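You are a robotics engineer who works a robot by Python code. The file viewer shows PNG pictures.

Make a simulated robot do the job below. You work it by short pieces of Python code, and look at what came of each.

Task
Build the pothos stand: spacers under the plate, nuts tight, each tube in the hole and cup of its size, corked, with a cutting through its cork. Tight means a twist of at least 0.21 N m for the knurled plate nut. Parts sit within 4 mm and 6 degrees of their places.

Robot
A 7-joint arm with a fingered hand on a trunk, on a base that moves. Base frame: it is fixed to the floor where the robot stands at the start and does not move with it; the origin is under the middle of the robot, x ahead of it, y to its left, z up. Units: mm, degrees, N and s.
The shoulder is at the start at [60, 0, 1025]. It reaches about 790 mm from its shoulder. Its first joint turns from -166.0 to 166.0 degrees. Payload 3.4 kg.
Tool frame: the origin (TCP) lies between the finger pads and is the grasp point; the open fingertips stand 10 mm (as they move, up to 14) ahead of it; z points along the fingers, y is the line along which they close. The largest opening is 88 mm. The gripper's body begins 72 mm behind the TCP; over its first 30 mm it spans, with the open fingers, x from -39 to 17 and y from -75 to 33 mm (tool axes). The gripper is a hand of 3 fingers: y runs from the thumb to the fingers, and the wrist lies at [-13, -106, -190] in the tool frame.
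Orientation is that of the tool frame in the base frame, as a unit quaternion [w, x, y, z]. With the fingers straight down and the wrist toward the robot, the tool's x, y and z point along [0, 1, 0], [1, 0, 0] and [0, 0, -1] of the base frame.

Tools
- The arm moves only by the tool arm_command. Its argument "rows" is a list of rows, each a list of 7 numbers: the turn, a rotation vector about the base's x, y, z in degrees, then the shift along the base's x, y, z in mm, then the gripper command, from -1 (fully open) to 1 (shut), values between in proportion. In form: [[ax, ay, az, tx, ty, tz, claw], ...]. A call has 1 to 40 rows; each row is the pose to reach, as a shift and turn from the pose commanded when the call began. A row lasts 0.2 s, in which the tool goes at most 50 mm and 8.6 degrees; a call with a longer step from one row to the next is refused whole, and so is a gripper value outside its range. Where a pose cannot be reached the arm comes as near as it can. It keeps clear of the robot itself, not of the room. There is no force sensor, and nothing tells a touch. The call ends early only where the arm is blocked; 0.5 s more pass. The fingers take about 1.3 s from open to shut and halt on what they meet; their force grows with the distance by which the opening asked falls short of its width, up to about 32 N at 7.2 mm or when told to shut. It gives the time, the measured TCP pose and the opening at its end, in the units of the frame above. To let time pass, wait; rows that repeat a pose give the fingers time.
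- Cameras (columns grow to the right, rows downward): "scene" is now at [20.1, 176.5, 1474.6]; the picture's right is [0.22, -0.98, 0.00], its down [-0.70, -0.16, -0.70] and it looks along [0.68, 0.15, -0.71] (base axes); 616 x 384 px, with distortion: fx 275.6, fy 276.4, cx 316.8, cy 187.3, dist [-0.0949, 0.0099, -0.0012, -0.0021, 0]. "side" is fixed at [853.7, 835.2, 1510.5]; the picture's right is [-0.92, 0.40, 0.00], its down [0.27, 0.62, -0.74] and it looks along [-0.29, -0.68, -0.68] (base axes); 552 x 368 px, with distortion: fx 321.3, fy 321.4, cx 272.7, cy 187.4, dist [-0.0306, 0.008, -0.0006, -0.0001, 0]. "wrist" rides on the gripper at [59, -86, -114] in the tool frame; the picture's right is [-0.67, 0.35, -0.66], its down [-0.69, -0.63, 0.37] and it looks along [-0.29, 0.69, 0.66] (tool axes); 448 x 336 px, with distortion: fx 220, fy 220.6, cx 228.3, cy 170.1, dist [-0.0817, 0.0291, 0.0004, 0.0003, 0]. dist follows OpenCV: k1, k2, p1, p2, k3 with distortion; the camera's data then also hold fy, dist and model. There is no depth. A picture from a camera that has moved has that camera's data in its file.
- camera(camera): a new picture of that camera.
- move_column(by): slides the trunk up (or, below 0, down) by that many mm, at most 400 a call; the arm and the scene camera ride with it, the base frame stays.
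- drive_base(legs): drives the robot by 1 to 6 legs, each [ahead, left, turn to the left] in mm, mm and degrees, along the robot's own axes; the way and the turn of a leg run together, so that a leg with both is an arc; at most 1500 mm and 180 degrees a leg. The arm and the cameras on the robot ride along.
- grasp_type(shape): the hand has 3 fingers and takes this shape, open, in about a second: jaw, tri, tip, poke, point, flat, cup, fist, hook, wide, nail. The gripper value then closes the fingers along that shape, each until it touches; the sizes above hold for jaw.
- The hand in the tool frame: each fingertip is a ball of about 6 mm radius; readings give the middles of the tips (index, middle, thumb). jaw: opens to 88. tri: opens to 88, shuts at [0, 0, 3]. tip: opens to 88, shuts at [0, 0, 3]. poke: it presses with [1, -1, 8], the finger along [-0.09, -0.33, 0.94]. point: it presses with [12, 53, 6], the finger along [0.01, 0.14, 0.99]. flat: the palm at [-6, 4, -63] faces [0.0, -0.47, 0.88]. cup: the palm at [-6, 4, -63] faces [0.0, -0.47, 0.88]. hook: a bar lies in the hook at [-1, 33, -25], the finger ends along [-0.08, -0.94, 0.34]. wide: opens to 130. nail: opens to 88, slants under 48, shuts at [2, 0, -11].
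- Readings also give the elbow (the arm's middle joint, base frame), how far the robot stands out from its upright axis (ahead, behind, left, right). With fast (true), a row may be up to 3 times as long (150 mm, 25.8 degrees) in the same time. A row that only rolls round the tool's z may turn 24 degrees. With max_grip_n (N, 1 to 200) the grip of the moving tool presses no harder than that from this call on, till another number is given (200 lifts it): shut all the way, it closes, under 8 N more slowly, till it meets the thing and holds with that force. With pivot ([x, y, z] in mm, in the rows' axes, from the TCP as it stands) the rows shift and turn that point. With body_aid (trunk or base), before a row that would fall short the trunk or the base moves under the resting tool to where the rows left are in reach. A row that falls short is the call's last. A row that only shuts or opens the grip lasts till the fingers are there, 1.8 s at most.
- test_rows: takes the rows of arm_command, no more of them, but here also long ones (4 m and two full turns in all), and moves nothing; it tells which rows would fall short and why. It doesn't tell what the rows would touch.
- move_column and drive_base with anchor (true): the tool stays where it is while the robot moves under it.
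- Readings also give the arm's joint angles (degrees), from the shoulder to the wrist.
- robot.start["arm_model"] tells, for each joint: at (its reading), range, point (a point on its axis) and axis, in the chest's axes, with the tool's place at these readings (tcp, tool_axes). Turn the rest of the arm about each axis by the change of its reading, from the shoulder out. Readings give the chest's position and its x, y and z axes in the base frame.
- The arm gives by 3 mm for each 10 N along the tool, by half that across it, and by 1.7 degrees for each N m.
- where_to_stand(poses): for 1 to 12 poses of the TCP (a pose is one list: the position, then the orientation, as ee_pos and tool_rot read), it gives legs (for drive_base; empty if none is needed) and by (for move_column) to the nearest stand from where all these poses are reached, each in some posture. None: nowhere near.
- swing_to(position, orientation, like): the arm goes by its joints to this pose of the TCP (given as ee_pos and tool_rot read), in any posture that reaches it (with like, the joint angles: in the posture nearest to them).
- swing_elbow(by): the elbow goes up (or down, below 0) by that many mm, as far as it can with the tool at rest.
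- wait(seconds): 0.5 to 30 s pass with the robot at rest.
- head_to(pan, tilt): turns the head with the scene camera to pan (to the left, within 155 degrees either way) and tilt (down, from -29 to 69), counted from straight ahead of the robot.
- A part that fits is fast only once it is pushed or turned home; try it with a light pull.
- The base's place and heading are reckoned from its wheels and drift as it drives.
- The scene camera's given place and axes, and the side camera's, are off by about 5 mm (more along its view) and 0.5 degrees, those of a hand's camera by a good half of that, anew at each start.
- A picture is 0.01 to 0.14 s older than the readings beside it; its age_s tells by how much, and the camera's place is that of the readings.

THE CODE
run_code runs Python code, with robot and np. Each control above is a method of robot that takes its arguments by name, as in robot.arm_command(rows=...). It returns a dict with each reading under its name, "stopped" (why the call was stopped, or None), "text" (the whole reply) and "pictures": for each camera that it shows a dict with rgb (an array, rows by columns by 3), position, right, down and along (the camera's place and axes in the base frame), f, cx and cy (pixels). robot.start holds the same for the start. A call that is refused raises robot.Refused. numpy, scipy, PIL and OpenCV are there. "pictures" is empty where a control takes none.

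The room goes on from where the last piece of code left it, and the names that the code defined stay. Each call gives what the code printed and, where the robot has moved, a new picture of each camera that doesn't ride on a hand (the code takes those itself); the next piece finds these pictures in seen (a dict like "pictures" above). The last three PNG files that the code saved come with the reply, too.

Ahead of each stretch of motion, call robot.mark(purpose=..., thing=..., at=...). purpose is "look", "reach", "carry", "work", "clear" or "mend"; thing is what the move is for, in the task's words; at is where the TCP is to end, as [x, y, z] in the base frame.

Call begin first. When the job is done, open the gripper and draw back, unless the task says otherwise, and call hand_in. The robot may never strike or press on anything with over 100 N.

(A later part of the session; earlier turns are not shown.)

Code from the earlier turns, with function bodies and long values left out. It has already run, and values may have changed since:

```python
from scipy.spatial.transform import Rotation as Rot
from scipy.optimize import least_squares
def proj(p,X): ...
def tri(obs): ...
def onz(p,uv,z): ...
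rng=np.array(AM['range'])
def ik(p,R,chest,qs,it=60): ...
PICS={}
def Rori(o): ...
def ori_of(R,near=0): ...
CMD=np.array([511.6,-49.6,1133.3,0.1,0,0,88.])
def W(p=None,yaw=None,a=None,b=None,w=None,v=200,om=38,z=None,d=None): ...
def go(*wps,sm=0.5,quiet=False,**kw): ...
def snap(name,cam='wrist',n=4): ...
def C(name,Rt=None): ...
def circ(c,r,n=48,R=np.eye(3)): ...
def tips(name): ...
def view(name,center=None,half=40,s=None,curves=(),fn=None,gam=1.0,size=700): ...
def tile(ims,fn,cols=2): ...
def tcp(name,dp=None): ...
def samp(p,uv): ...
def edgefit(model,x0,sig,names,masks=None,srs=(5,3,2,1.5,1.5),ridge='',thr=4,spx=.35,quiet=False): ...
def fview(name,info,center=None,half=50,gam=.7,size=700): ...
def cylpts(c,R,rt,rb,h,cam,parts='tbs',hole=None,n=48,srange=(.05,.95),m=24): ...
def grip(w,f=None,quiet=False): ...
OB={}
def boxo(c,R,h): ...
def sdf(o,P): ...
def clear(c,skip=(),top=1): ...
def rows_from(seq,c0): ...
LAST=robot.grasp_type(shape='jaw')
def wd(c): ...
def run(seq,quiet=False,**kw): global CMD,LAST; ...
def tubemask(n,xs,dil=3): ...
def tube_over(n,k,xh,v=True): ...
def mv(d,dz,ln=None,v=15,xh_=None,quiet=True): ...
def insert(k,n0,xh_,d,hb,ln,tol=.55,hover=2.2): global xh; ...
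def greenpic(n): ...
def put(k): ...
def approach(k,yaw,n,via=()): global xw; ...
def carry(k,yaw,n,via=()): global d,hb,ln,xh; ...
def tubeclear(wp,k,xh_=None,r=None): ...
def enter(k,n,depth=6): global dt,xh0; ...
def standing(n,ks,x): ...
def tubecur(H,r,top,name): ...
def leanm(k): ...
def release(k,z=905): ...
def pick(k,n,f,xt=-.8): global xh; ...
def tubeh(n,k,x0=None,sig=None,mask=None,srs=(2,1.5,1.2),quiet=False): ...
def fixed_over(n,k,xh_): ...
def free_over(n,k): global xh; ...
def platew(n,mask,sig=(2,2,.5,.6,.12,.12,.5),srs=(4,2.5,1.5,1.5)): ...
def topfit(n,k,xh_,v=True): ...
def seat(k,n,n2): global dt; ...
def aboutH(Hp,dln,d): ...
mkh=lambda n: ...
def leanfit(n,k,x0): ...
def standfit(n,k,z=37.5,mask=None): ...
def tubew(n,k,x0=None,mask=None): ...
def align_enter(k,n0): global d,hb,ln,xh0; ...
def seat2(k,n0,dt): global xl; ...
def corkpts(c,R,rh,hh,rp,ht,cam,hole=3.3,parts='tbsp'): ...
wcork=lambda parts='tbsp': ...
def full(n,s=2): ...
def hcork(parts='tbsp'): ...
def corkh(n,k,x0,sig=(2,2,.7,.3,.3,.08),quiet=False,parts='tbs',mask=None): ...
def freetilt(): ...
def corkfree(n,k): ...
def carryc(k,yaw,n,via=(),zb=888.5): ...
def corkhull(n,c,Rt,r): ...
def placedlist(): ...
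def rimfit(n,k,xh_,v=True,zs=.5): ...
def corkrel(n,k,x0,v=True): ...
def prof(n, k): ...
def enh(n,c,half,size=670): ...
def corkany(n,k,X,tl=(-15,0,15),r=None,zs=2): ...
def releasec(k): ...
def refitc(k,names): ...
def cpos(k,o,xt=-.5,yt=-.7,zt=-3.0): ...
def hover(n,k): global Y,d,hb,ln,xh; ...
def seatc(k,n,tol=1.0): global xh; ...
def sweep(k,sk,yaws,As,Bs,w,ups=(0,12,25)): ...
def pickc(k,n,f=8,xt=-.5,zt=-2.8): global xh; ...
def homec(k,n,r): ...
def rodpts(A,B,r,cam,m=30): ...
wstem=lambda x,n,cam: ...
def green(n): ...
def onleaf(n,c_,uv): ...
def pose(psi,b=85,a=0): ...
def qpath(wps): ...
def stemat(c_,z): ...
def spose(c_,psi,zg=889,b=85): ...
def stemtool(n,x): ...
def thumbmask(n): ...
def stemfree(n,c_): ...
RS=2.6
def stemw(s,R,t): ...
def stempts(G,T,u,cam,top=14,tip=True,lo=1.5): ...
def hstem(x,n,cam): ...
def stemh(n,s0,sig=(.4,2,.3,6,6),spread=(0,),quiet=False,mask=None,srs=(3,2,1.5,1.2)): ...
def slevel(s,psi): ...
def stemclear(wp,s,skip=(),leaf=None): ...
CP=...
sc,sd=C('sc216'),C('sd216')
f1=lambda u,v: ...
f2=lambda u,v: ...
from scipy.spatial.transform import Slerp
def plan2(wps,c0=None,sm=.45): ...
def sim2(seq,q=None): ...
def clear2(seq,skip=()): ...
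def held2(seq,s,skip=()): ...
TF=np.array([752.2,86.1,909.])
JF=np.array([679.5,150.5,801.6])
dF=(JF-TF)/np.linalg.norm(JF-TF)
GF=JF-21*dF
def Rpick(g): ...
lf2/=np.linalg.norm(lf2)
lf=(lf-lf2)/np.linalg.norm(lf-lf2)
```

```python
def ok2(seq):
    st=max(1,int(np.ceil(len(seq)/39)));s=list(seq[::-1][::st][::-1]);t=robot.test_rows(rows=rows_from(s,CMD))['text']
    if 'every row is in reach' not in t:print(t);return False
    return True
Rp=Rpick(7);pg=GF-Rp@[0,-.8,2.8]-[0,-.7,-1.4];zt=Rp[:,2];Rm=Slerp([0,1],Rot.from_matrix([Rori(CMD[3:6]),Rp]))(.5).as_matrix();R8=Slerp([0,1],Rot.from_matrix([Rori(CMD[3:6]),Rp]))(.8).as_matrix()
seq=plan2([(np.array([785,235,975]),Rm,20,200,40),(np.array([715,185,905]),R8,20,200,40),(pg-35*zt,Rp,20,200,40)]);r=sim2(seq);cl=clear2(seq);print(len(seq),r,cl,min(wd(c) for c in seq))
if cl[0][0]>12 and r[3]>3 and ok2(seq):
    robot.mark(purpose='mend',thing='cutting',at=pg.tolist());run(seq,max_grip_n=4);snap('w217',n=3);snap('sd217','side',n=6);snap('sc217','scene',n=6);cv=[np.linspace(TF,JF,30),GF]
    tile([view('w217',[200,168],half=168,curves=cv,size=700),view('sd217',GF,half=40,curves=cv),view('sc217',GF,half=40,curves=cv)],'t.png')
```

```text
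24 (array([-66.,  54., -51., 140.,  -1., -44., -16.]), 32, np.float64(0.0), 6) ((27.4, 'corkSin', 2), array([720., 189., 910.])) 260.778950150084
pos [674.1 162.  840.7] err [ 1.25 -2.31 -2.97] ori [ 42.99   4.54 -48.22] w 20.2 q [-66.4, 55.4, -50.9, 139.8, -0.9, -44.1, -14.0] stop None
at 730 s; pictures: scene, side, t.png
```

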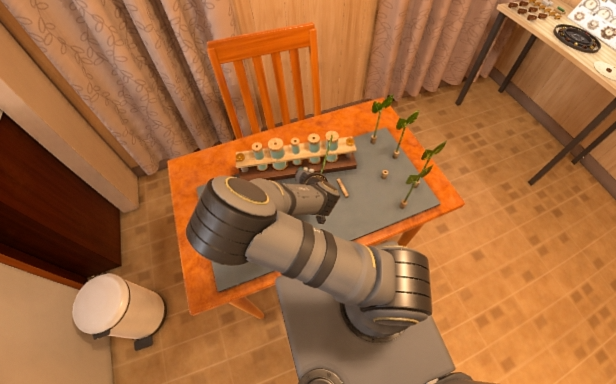

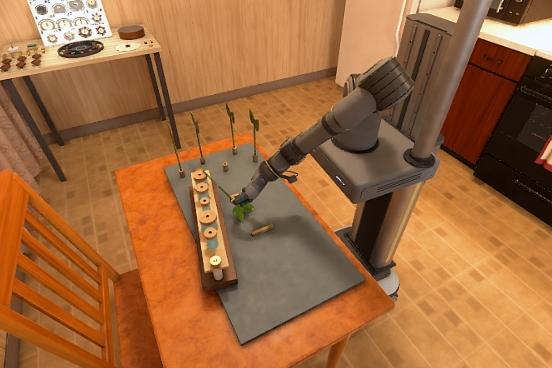

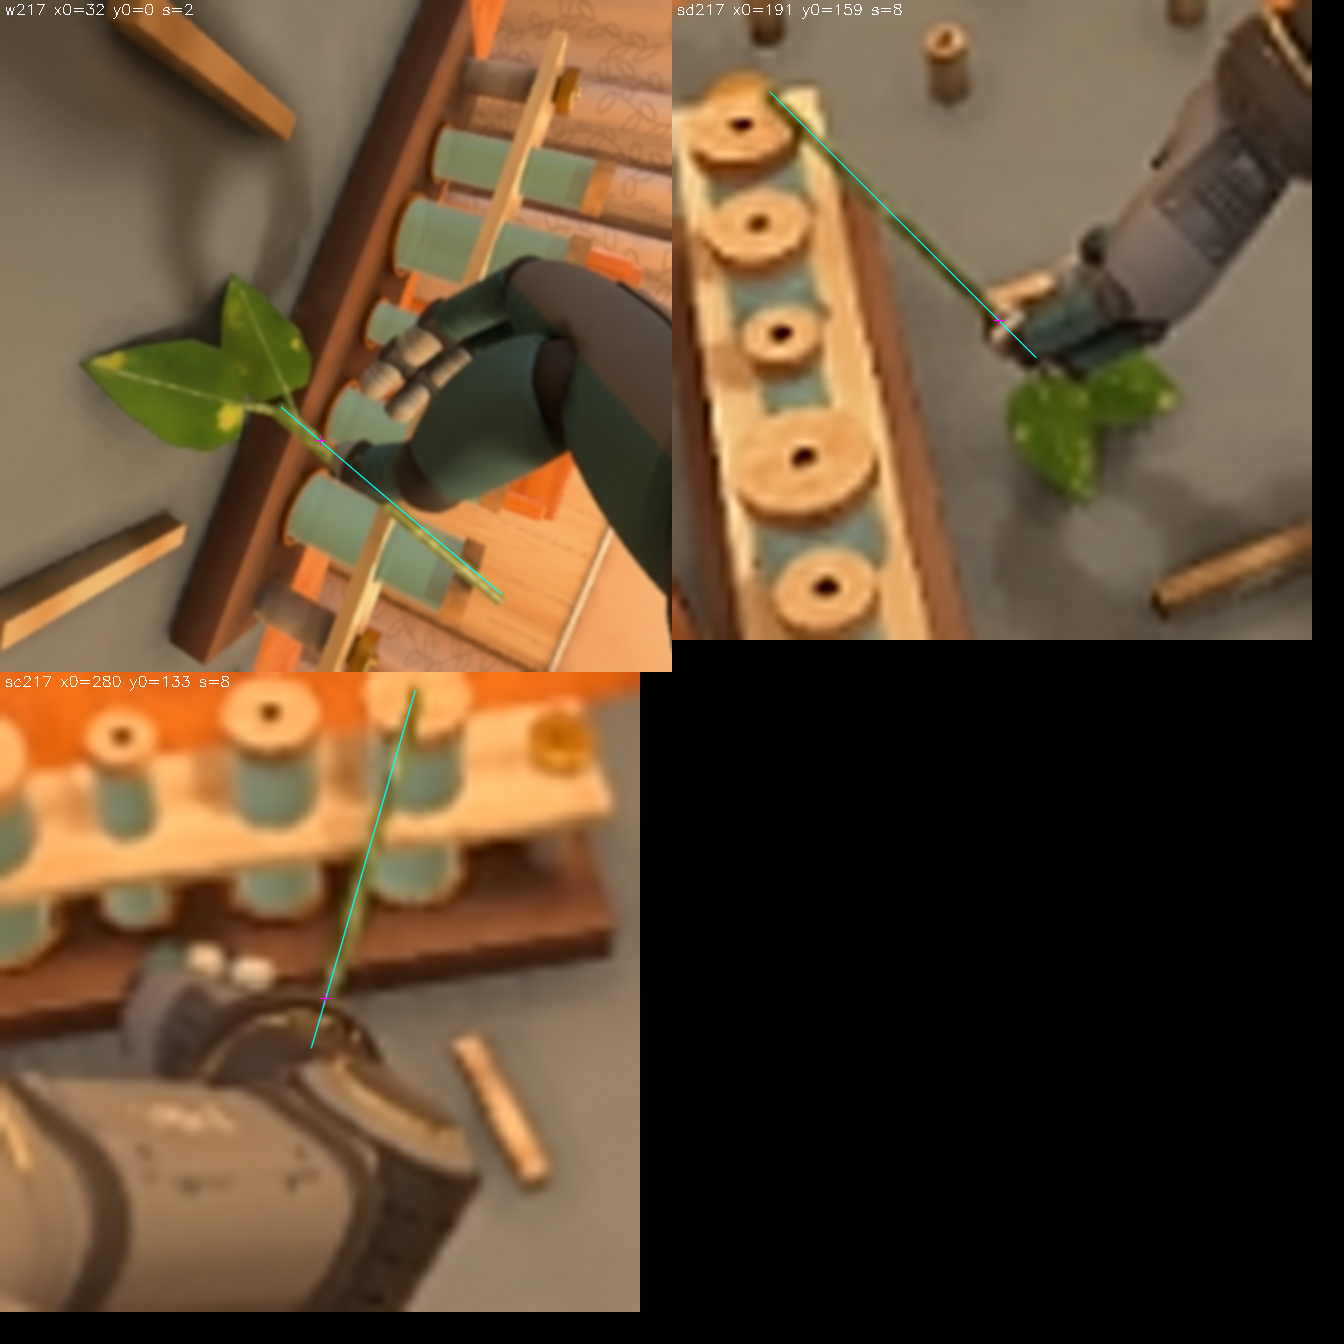

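```python
def linecent(n,A,B,w=3.2,m=24,mask=None):
    p=C(n);P=np.linspace(A,B,m);u=proj(p,P);t=np.gradient(u,axis=0);t/=np.linalg.norm(t,axis=1)[:,None];nn=np.c_[t[:,1],-t[:,0]];ss=np.arange(-w,w+.01,.2);out=[]
    for ui,ni in zip(u,nn):
        c=0
        for it in range(3):
            I=samp(p,ui+(ss+c)[:,None]*ni);bg=np.linspace(I[:2].mean(0),I[-2:].mean(0),len(ss));D=np.clip((bg-I)[:,0],0,None);c+=(D**2*ss).sum()/((D**2).sum()+1e-6)
        good=np.linalg.norm(I[:2].mean(0)-I[-2:].mean(0))<28 and D.max()>12 and abs(c)<2.5
        if good:out.append(ui+c*ni)
    return np.array(out)
def holeoff(n,cups):
    p=C(n);o=[]
    for cu in cups:
        u=proj(p,CP[cu])[0];g=np.mgrid[-2.4:2.41:.3,-2.4:2.41:.3].reshape(2,-1).T;c=u.copy()
        for it in range(3):
            I=samp(p,c+g)[:,0];D=np.clip(np.percentile(I,75)-I,0,None)**2;c=c+(D[:,None]*g).sum(0)/D.sum()
        o.append(c-u)
    return np.array(o)
obs={}
for n,cu in(('sd217',['cup2','cup3','cup4','cup5']),('sc217',['cup3','cup4']),('sc216',['cup3','cup4'])):
    ho=holeoff(n,cu);q=linecent(n,TF+dF*4,JF-dF*(30 if n!='sc216' else 4));obs[n]=q-ho.mean(0);print(n,ho.round(2).tolist(),len(q))
mk=thumbmask('w217');mw=lambda x,n,cam:[np.concatenate(z) for z in zip(rodpts(x[:3]+dF*1.5,x[3:6]-dF*4,RS,cam,m=60),cylpts(x[:3]+dF*5,Rot.align_vectors([dF],[[0,0,1]])[0].as_matrix(),RS,RS,5,cam,'b',n=16))]
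best=None
for dz in(-3,-1.5,0):
    xw_,ii=edgefit(mw,np.r_[TF+[0,0,dz],JF+[0,0,dz]],[2]*6,['w217'],masks={'w217':mk},srs=(2,1.5,1.2),thr=5,quiet=True);sc_=np.exp(-.5*(ii['w217']['e']/.4)**2).sum();print(sc_,xw_)
    if best is None or sc_>best[0]:best=(sc_,xw_,ii)
_,xw_,ii=best;uw=proj(C('w217'),np.linspace(xw_[:3],xw_[3:],6))
def ldist(p,A,B,q):
    u=proj(p,np.linspace(A-(B-A)*.1,B+(B-A)*.1,80));i=np.clip(np.linalg.norm(q[:,None]-u[None],axis=2).argmin(1),0,78);t=u[i+1]-u[i];t/=np.linalg.norm(t,axis=1)[:,None];r=q-u[i];return r[:,0]*t[:,1]-r[:,1]*t[:,0]
def res(x):
    T,J,dw=x[:3],x[3:6],x[6:9];r=[ldist(C(n),T,J,q-x[9+2*i:11+2*i])/.25 for i,(n,q) in enumerate(obs.items())]
    return np.concatenate(r+[ldist(C('w217'),T+dw,J+dw,uw)/.15,(proj(C('w217'),T+dw)[0]-uw[0])/.4,dw/.8,x[9:]/.15,[(np.linalg.norm(T-J)-145)/1],(T-TF)/2.5,(J-JF)/2.5])
r=least_squares(res,np.r_[TF,JF,np.zeros(9)]);print(r.x.round(2),np.sqrt(np.diag(np.linalg.inv(r.jac.T@r.jac)))[:6].round(2))
tile([fview('w217',ii,[225,250],75)],'t.png',1)
```

```text
sd217 [[-0.03, 0.25], [-0.29, 0.38], [-0.39, 0.24], [-0.25, 0.45]] 9
sc217 [[0.07, 0.01], [-0.08, -0.23]] 5
sc216 [[0.05, -0.05], [-0.03, -0.2]] 6
38.79501886679761 [753.33  85.7  903.91 680.01 150.3  798.12]
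38.89180425769718 [752.23  84.81 907.98 679.85 150.92 800.12]
39.19599213835054 [752.12  84.73 908.68 679.73 150.5  801.45]
[747.86  88.78 909.52 680.09 153.58 799.48  -0.71  -1.77  -1.35   0.12  -0.11  -0.06  -0.02  -0.32  -0.1 ] [1.35 0.87 0.79 0.9  0.78 1.35]
at 730 s; pictures: t.png
```

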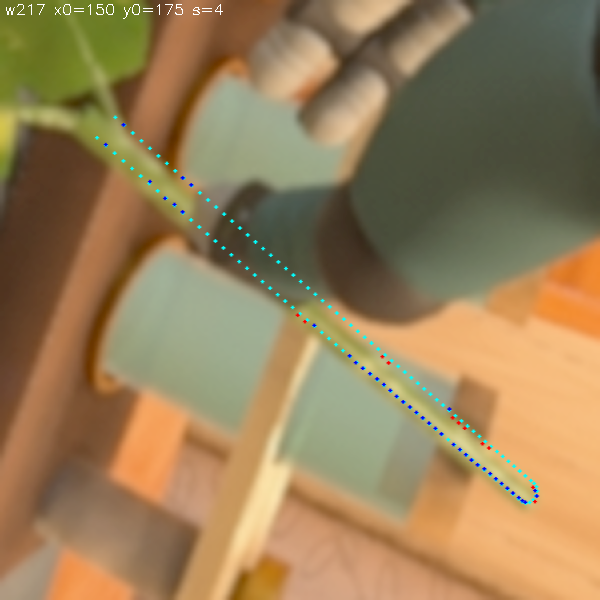

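```python
def gpic(n):
    I=PICS[n]['rgb'].astype(float)+6;g=I[...,1]/(I[...,0]+I[...,2]);h=(I[...,1]-I[...,2])/(I[...,1]+I[...,2]);gr=I[...,1]/I[...,0]
    o=np.dstack([np.clip((g-.42)*600,0,255),np.clip((gr-.45)*330,0,255),np.clip(h*420,0,255)]).astype(np.uint8);p=dict(PICS[n]);p['rgb']=o;PICS[n+'g']=p;return n+'g'
ng=gpic('w217');best=None
for dz in(-3,-1.5,0):
    xw_,ii=edgefit(mw,np.r_[TF+[0,0,dz],JF+[0,0,dz]],[2]*6,[ng],masks={ng:mk},srs=(2.5,1.5,1.2),thr=8,quiet=True);sc_=np.exp(-.5*(ii[ng]['e']/.4)**2).sum();print(sc_,xw_)
    if best is None or sc_>best[0]:best=(sc_,xw_,ii)
_,xw_,ii=best;uw=proj(C('w217'),np.linspace(xw_[:3],xw_[3:],6))
r=least_squares(res,np.r_[TF,JF,np.zeros(9)]);print(r.x.round(2),np.sqrt(np.diag(np.linalg.inv(r.jac.T@r.jac)))[:6].round(2))
T_,J_=r.x[:3],r.x[3:6];cv=[np.linspace(T_,J_,30)]
tile([fview(ng,ii,[225,250],75),fview('w217',{'w217':ii[ng]},[225,250],75),view('sd217',(T_+J_)/2,half=24,curves=cv+[q for q in obs['sd217']]),view('sc216',(T_+J_)/2,half=28,curves=cv+[q for q in obs['sc216']])],'t.png')
```

```text
45.28994340283886 [750.91  84.9  904.79 678.48 149.97 798.98]
43.134083248860264 [750.12  84.03 908.33 678.49 150.09 800.53]
24.744757686767407 [752.57  87.54 910.98 679.46 149.95 801.32]
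[747.97  89.18 906.76 678.66 153.96 798.08  -1.02  -2.53  -2.18   0.16  -0.15  -0.11  -0.03  -0.38  -0.12] [1.36 0.87 0.79 0.91 0.77 1.37]
at 730 s; pictures: t.png
```

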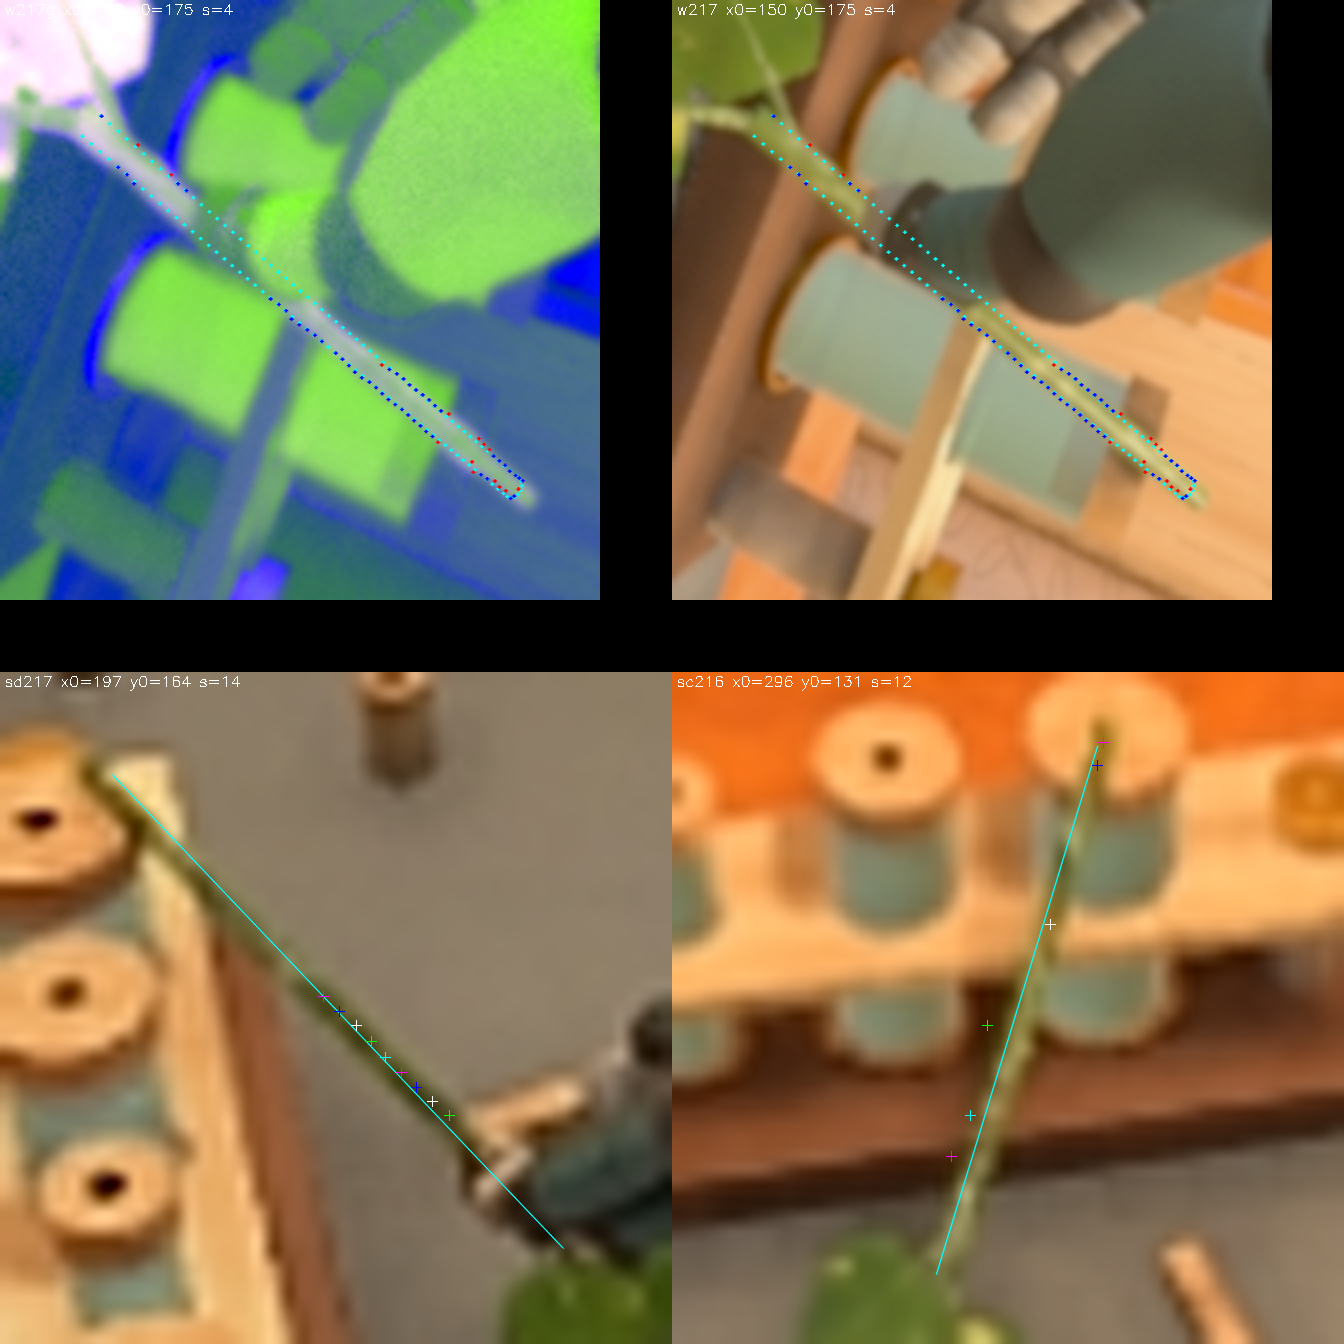

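```python
obs={'sd217':np.array([[197+(u+.5)/14-.5,164+(v-672+.5)/14-.5] for u,v in[(92,774),(205,890),(325,1003),(420,1100)]])-[-.25,.33],'sc216':np.array([[296+(u-672+.5)/12-.5,131+(v-672+.5)/12-.5] for u,v in[(1104,735),(1052,925),(1017,1060),(972,1190),(945,1265)]])-[0,-.12]}
uw=proj(C('w217'),np.linspace([750.12,84.03,908.33],[678.49,150.09,800.53],6))
r=least_squares(res,np.r_[TF,JF,np.zeros(7)]);print(r.x.round(2),np.sqrt(np.diag(np.linalg.inv(r.jac.T@r.jac)))[:6].round(2),r.fun.round(1))
T_,J_=r.x[:3],r.x[3:6];d_=(J_-T_)/np.linalg.norm(J_-T_);G_=T_+124.5*d_;R,t=tcp('w217');print(G_,GF,np.degrees(np.arccos(d_@dF)),R.T@(G_+r.x[6:9]-t),np.degrees(R.T@d_))
e=np.array([*(T_+d_*(893.7-T_[2])/d_[2])[:2]])-CP['cup5'][:2];print('axis from cork centre at its top',np.hypot(*e))
```

```text
[752.39  83.49 908.46 679.13 149.81 802.22  -0.24  -0.45   0.09  -0.02   0.02  -0.01  -0.  ] [1.   0.81 0.79 1.05 0.84 1.25] [ 0.1 -0.7  0.5 -0.1 -1.6  0.2  2.1  0.3 -1.1  0.1  0.1  0.   0.  -0.  -0.1 -0.1 -0.1 -0.3 -0.6  0.1 -0.1  0.1 -0.  -0.   0.1  0.1 -1.  -0.2 -0.1 -0.3  0.2]
[689.53 140.39 817.29] [690.04 141.16 817.18] 0.904654108979809 [ 0.14 -1.77 35.1 ] [57.29  0.12 -0.94]
axis from cork centre at its top 24.19121714073396
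at 730 s; pictures: none, as the robot has not moved
```

```python
TF,JF,dF,GF=T_,J_,d_,G_;Rp=Rpick(7);pg=GF-Rp@[0,-.8,2.8]-[.5,-1.4,-2.0];o=ori_of(Rp,CMD[3]);print(pg,o,CMD)
go(W(pg,*o,w=16,v=55),sm=.3);snap('w218',n=3)
def rho(n,s0,**kw):
    ng=gpic(n);s,ii=stemh(ng,s0,sig=(1.5,1.5,.3,4,4),spread=(-2,0,2),quiet=True,mask=thumbmask(n),**kw);ft=np.array(PICS[n]['fingertips']);yc=(ft[2,1]+.64*ft[0,1]+.36*ft[1,1])/2;zc=(ft[2,2]+.64*ft[0,2]+.36*ft[1,2])/2
    ct=tcp(n)[0].T@(C(n)['position']-tcp(n)[1]);f=lambda y:s[1]+(y-s[0])*(s[1]-ct[2])/(s[0]-ct[1])
    print(n,'fit',s.round(1),len(ii[ng]['e']),'tips mid y %.1f z %.1f gap %.1f'%(yc,zc,2*(yc-ft[2,1])),'| stem z if y=mid: %.1f, if y=-1: %.1f'%(f(yc),f(-1)));return s,{n:ii[ng]},f
R,t=tcp('w218');s,ii,f=rho('w218',np.r_[(R.T@(GF-t))[1:],R.T@(TF-t)]);print(R.T@(GF-t));tile([fview('w218',ii,[250,245],75),view('w218g',[250,245],75)],'t.png')
```

```text
[688.33 143.95 821.12] [ 42.71   4.76 -47.29] [672.85 164.31 843.67  43.26   4.69 -48.09  20.  ]
pos [690.4 143.3 819.3] err [ 2.07 -0.65 -1.82] ori [ 42.56   4.78 -47.22] w 17.6 q [-58.5, 60.2, -48.3, 134.8, -3.9, -46.7, -12.0] stop None
w218 fit [  -2.2    1.4 -123.4   -0.8    2.1] 75 tips mid y -0.5 z 2.2 gap 29.6 | stem z if y=mid: 3.7, if y=-1: 3.0
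[ 1.06 -2.2   2.48]
at 732 s; pictures: scene, side, t.png
```

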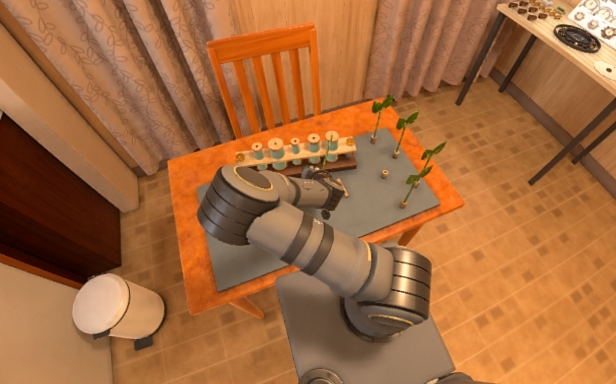

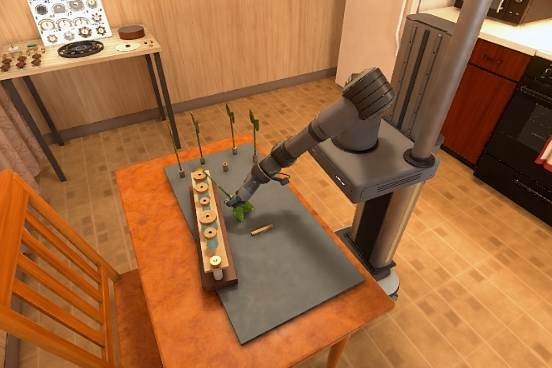

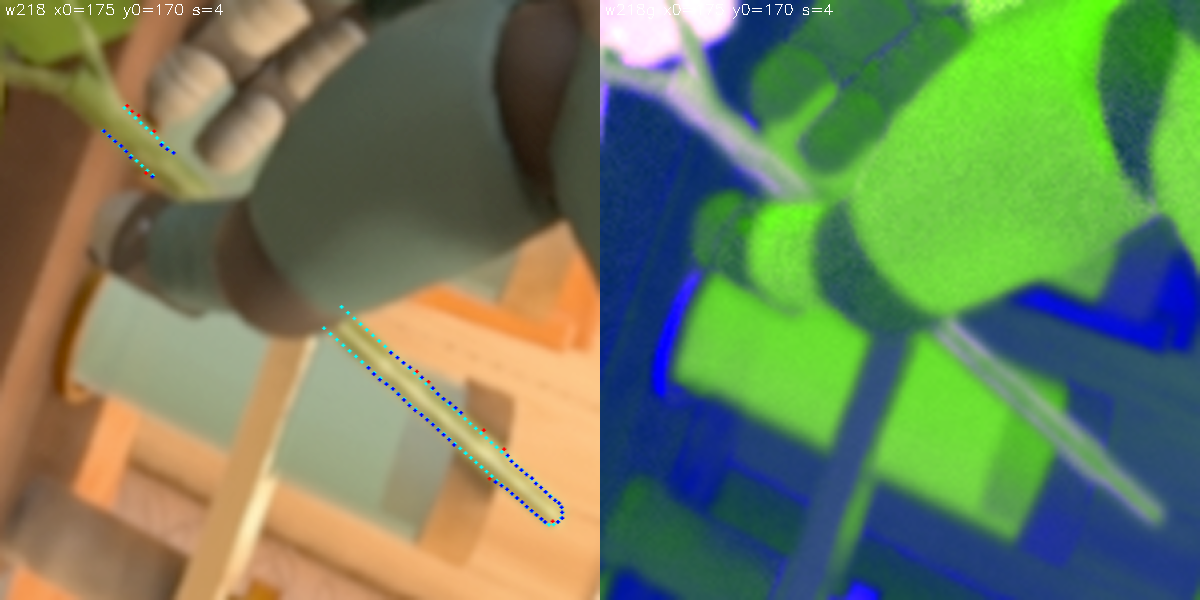

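```python
grip(6.0);snap('w219',n=3);s,ii,f=rho('w219',s);tile([fview('w219',ii,[250,245],75),view('w219',[215,208],25)],'t.png')
```

```text
grip 8.3 [[5.2, 8.2, 1.9], [-9.2, 7.9, 2.0], [0.1, -8.6, 2.3]]
w219 fit [  -0.1    0.4 -123.4   -4.8    3. ] 74 tips mid y -0.3 z 2.1 gap 16.7 | stem z if y=mid: 0.2, if y=-1: -0.8
at 733 s; pictures: scene, side, t.png
```

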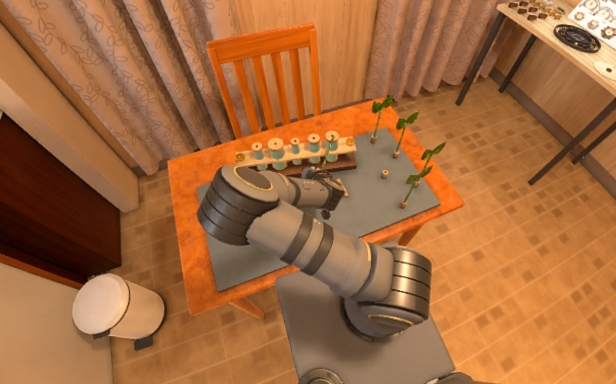

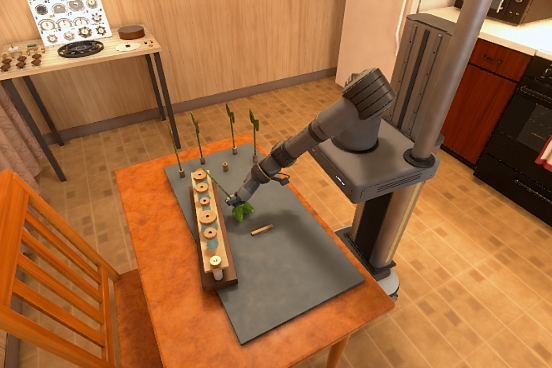

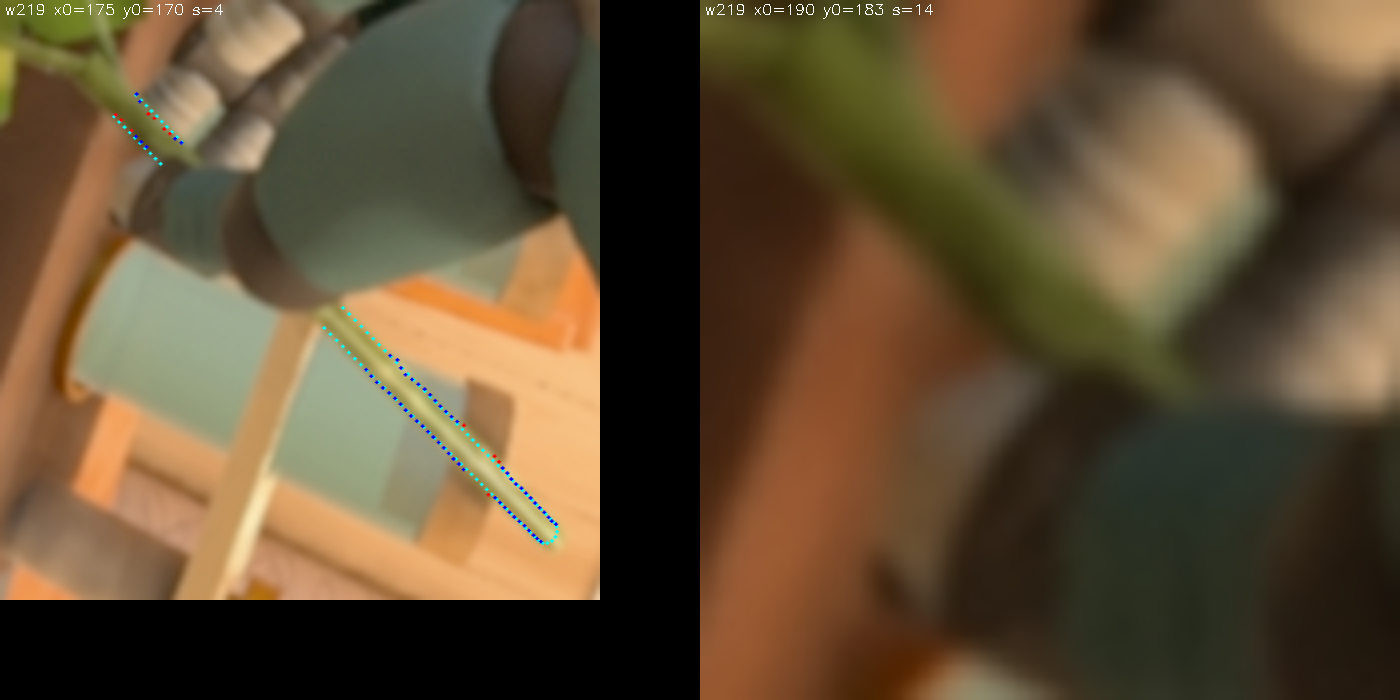

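```python
def balls(n,r=6):
    p=C(n);out=[]
    for c in tips(n):
        v=c-p['position'];out.append(circ(c,r,R=Rot.align_vectors([v],[[0,0,1]])[0].as_matrix()))
    return out
tile([view(n,[215,208],32,curves=balls(n),gam=.7,size=600) for n in('w210','w212','w214','w215','w218','w219')],'t.png',3)
snap('sd219','side',n=8);tile([view('sd219',GF,16,curves=balls('sd219')+[np.linspace(TF,JF,20)]),view('sd219',GF,16)],'t2.png')
```

```text
at 733 s; pictures: t.png, t2.png
```

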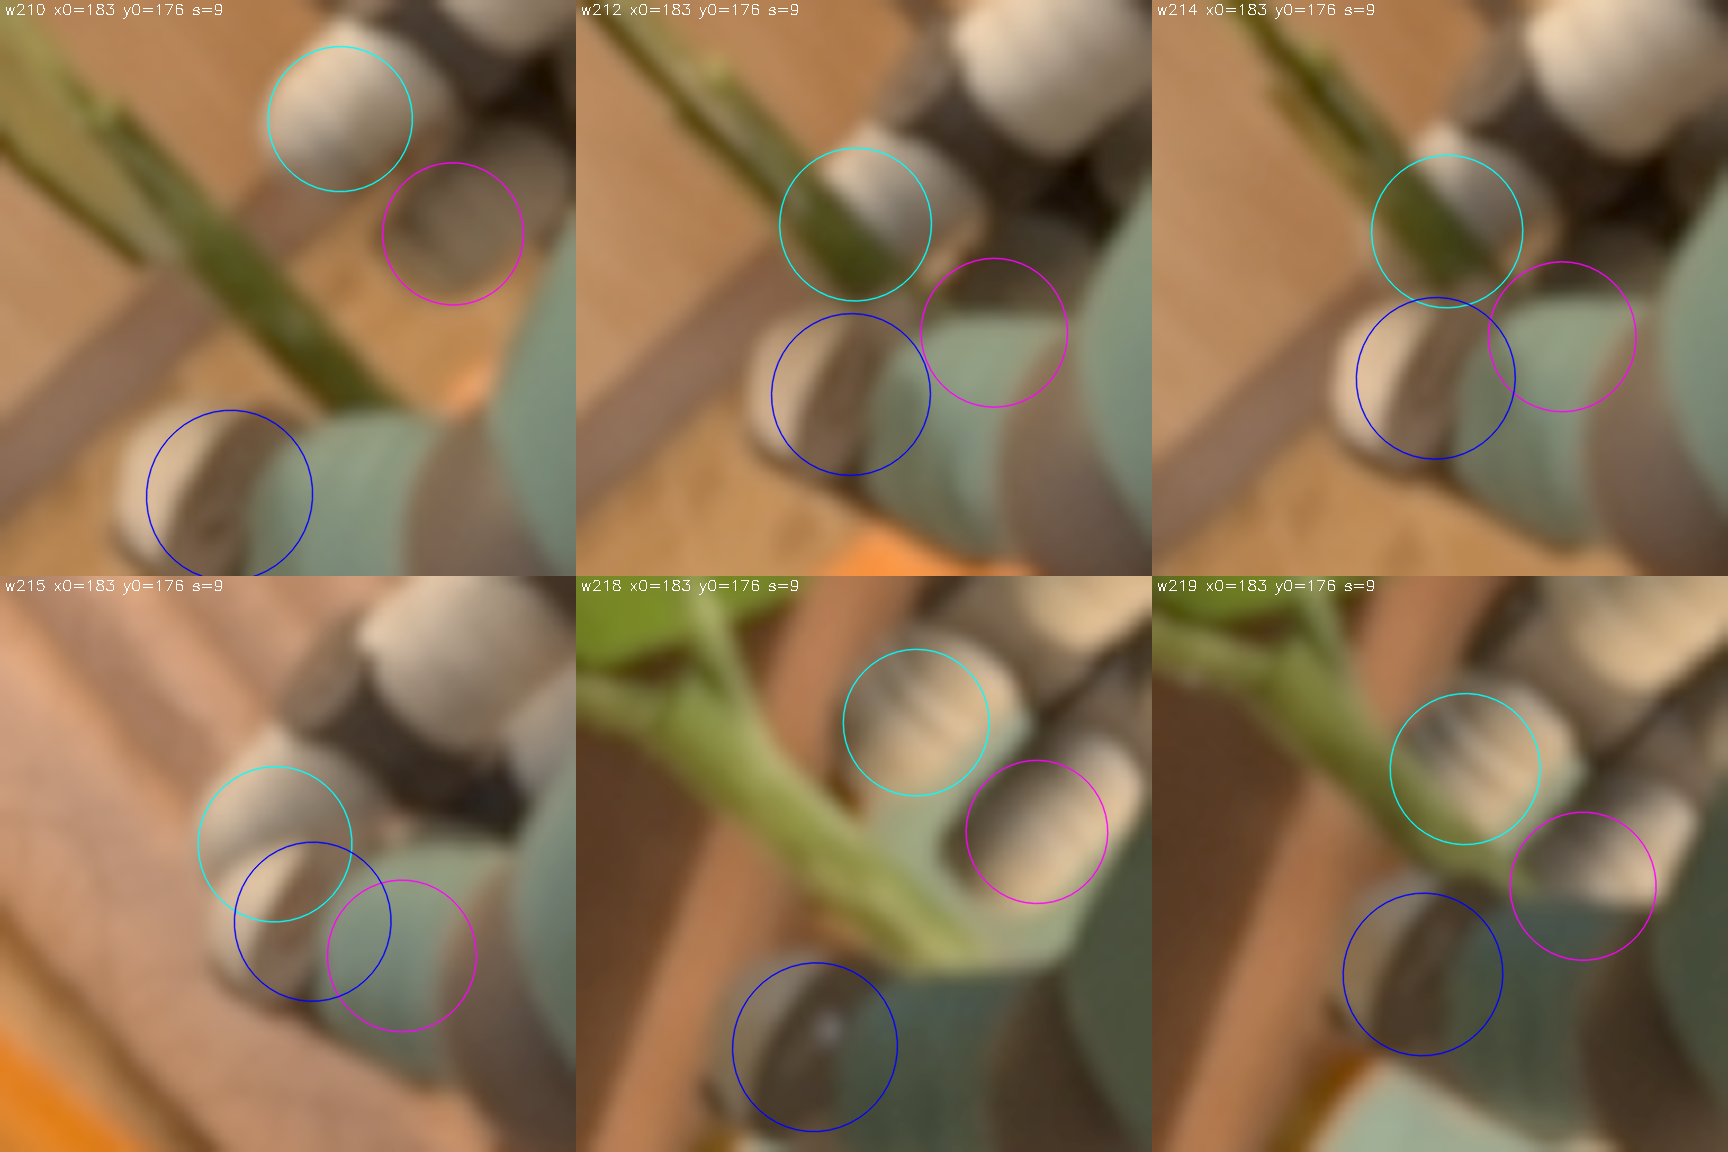

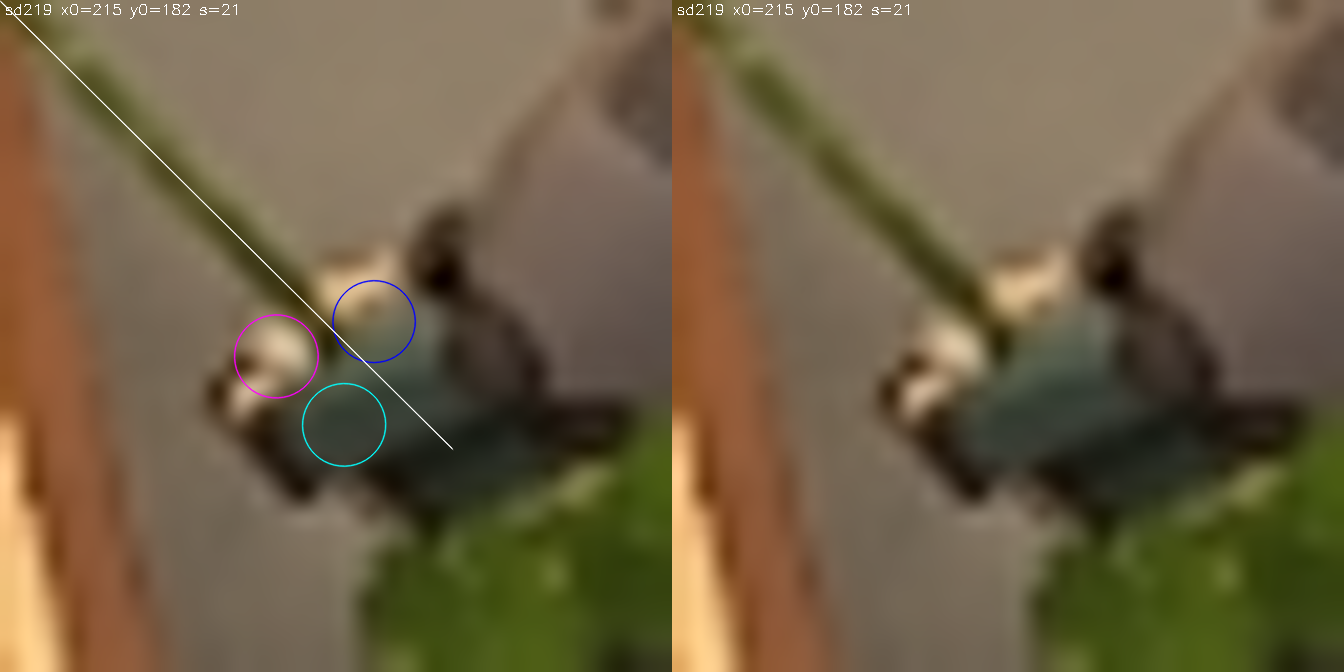

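```python
grip(10,quiet=True);R=Rori(CMD[3:6]);go(W(d=R@[0,.2,-2.5],v=15),sm=.2);snap('w220',n=3);s,ii,f=rho('w220',s,srs=(3,2,1.5,1.2));r0=.8*s[0]-.6*s[1];print('rho',r0)
if -3.2<r0<-1.1:
    grip(2.0,4);snap('w221',n=3);s,ii2,f=rho('w221',s);print('rho',.8*s[0]-.6*s[1],LAST['clock'])
    tile([fview('w220',ii,[250,245],75),fview('w221',ii2,[250,245],75),view('w220',[215,208],32,curves=balls('w220'),gam=.7,size=600),view('w221',[215,208],32,curves=balls('w221'),gam=.7,size=600)],'t.png')
```

```text
pos [687.3 144.6 819.3] err [-0.04 -0.93 -3.49] ori [ 42.66   4.83 -47.23] w 9.2 q [-59.0, 59.8, -48.4, 135.2, -3.6, -46.5, -12.2] stop None
w220 fit [  -0.3    0.7 -123.4   -0.4    1.1] 78 tips mid y -0.5 z 2.1 gap 17.3 | stem z if y=mid: 0.4, if y=-1: -0.2
rho -0.6883490507057319
at 735 s; pictures: scene, side
```

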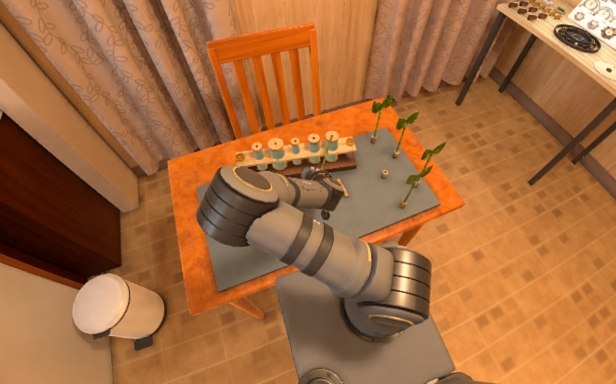

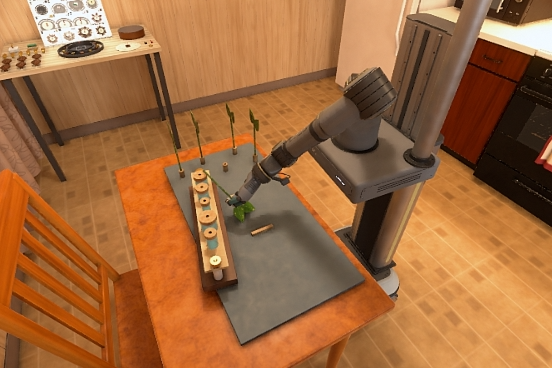

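```python
print(LAST['fingertips'],PICS['w219']['fingertips'],CMD,LAST['text'][:600])
tile([fview('w220',ii,[250,245],75),view('w219',[250,245],75),view('w220',[215,208],32,curves=balls('w220'),gam=.7,size=600),view('w219',[215,208],32,curves=balls('w219'),gam=.7,size=600)],'t.png')
```

```text
[[4.9, 7.6, 1.9], [-8.0, 9.1, 2.8], [-0.4, -9.2, 2.0]] [[5.2, 8.2, 1.9], [-9.2, 7.9, 2.0], [0.1, -8.6, 2.3]] [687.34 145.53 822.79  42.71   4.76 -47.29  10.  ] clock: 734.6
ee_pos: [687.3, 144.6, 819.3]
tool_rot: [0.351, 0.352, 0.845, -0.196]
grip_width: 9.2
shape: jaw
fingertips: [[4.9, 7.6, 1.9], [-8.0, 9.1, 2.8], [-0.4, -9.2, 2.0]]
joint angles: [-59.0, 59.8, -48.4, 135.2, -3.6, -46.5, -12.2]
elbow: [422.5, 344.4, 1204.9]
joints allow a turn about the tool's z of: [340.0, -250.0]
trunk travel left (down, up): [-568.0, 22.0]
robot x, y, heading: [216.9, 154.9, 0.0]
stands out: [502.0, 268.0, 281.0, 281.0]
chest position: [215.6, 158.3, 1093.5]
chest axes: [[1.0, -0.0039, 0.0003], [0.004, 1.0, -0.0009], [-0.0003, 0.0009, 1.0]]
head pan, tilt: [-18.0
at 735 s; pictures: t.png
```

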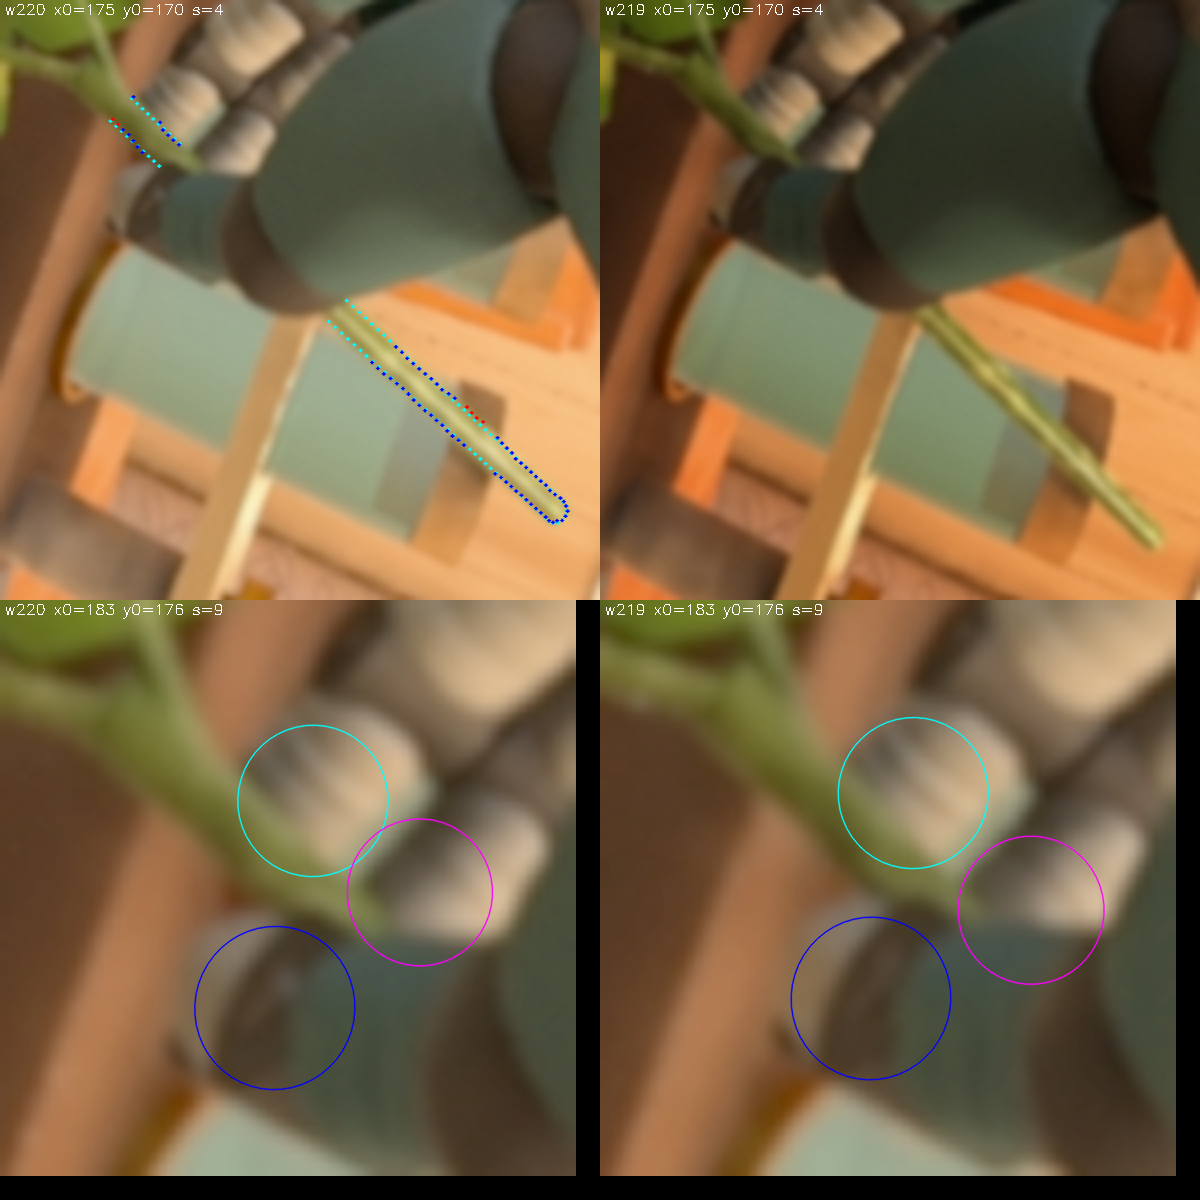

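```python
grip(15);snap('w221',n=3);s,ii,f=rho('w221',s);print('rho',.8*s[0]-.6*s[1],'tip rho',.8*s[3]-.6*s[4])
tile([fview('w221',ii,[250,245],75),view('w221',[215,208],32,curves=balls('w221'),gam=.7,size=600),full('w221'),full('w218')],'t.png')
```

```text
grip 13.5 [[5.5, 12.9, 2.8], [-9.9, 13.8, 2.5], [0.4, -13.7, 2.2]]
w221 fit [  -1.3    1.1 -123.4    2.5    5.5] 72 tips mid y -0.2 z 2.4 gap 26.9 | stem z if y=mid: 2.6, if y=-1: 1.5
rho -1.7127953447301068 tip rho -1.3500358468667815
at 736 s; pictures: scene, side, t.png
```

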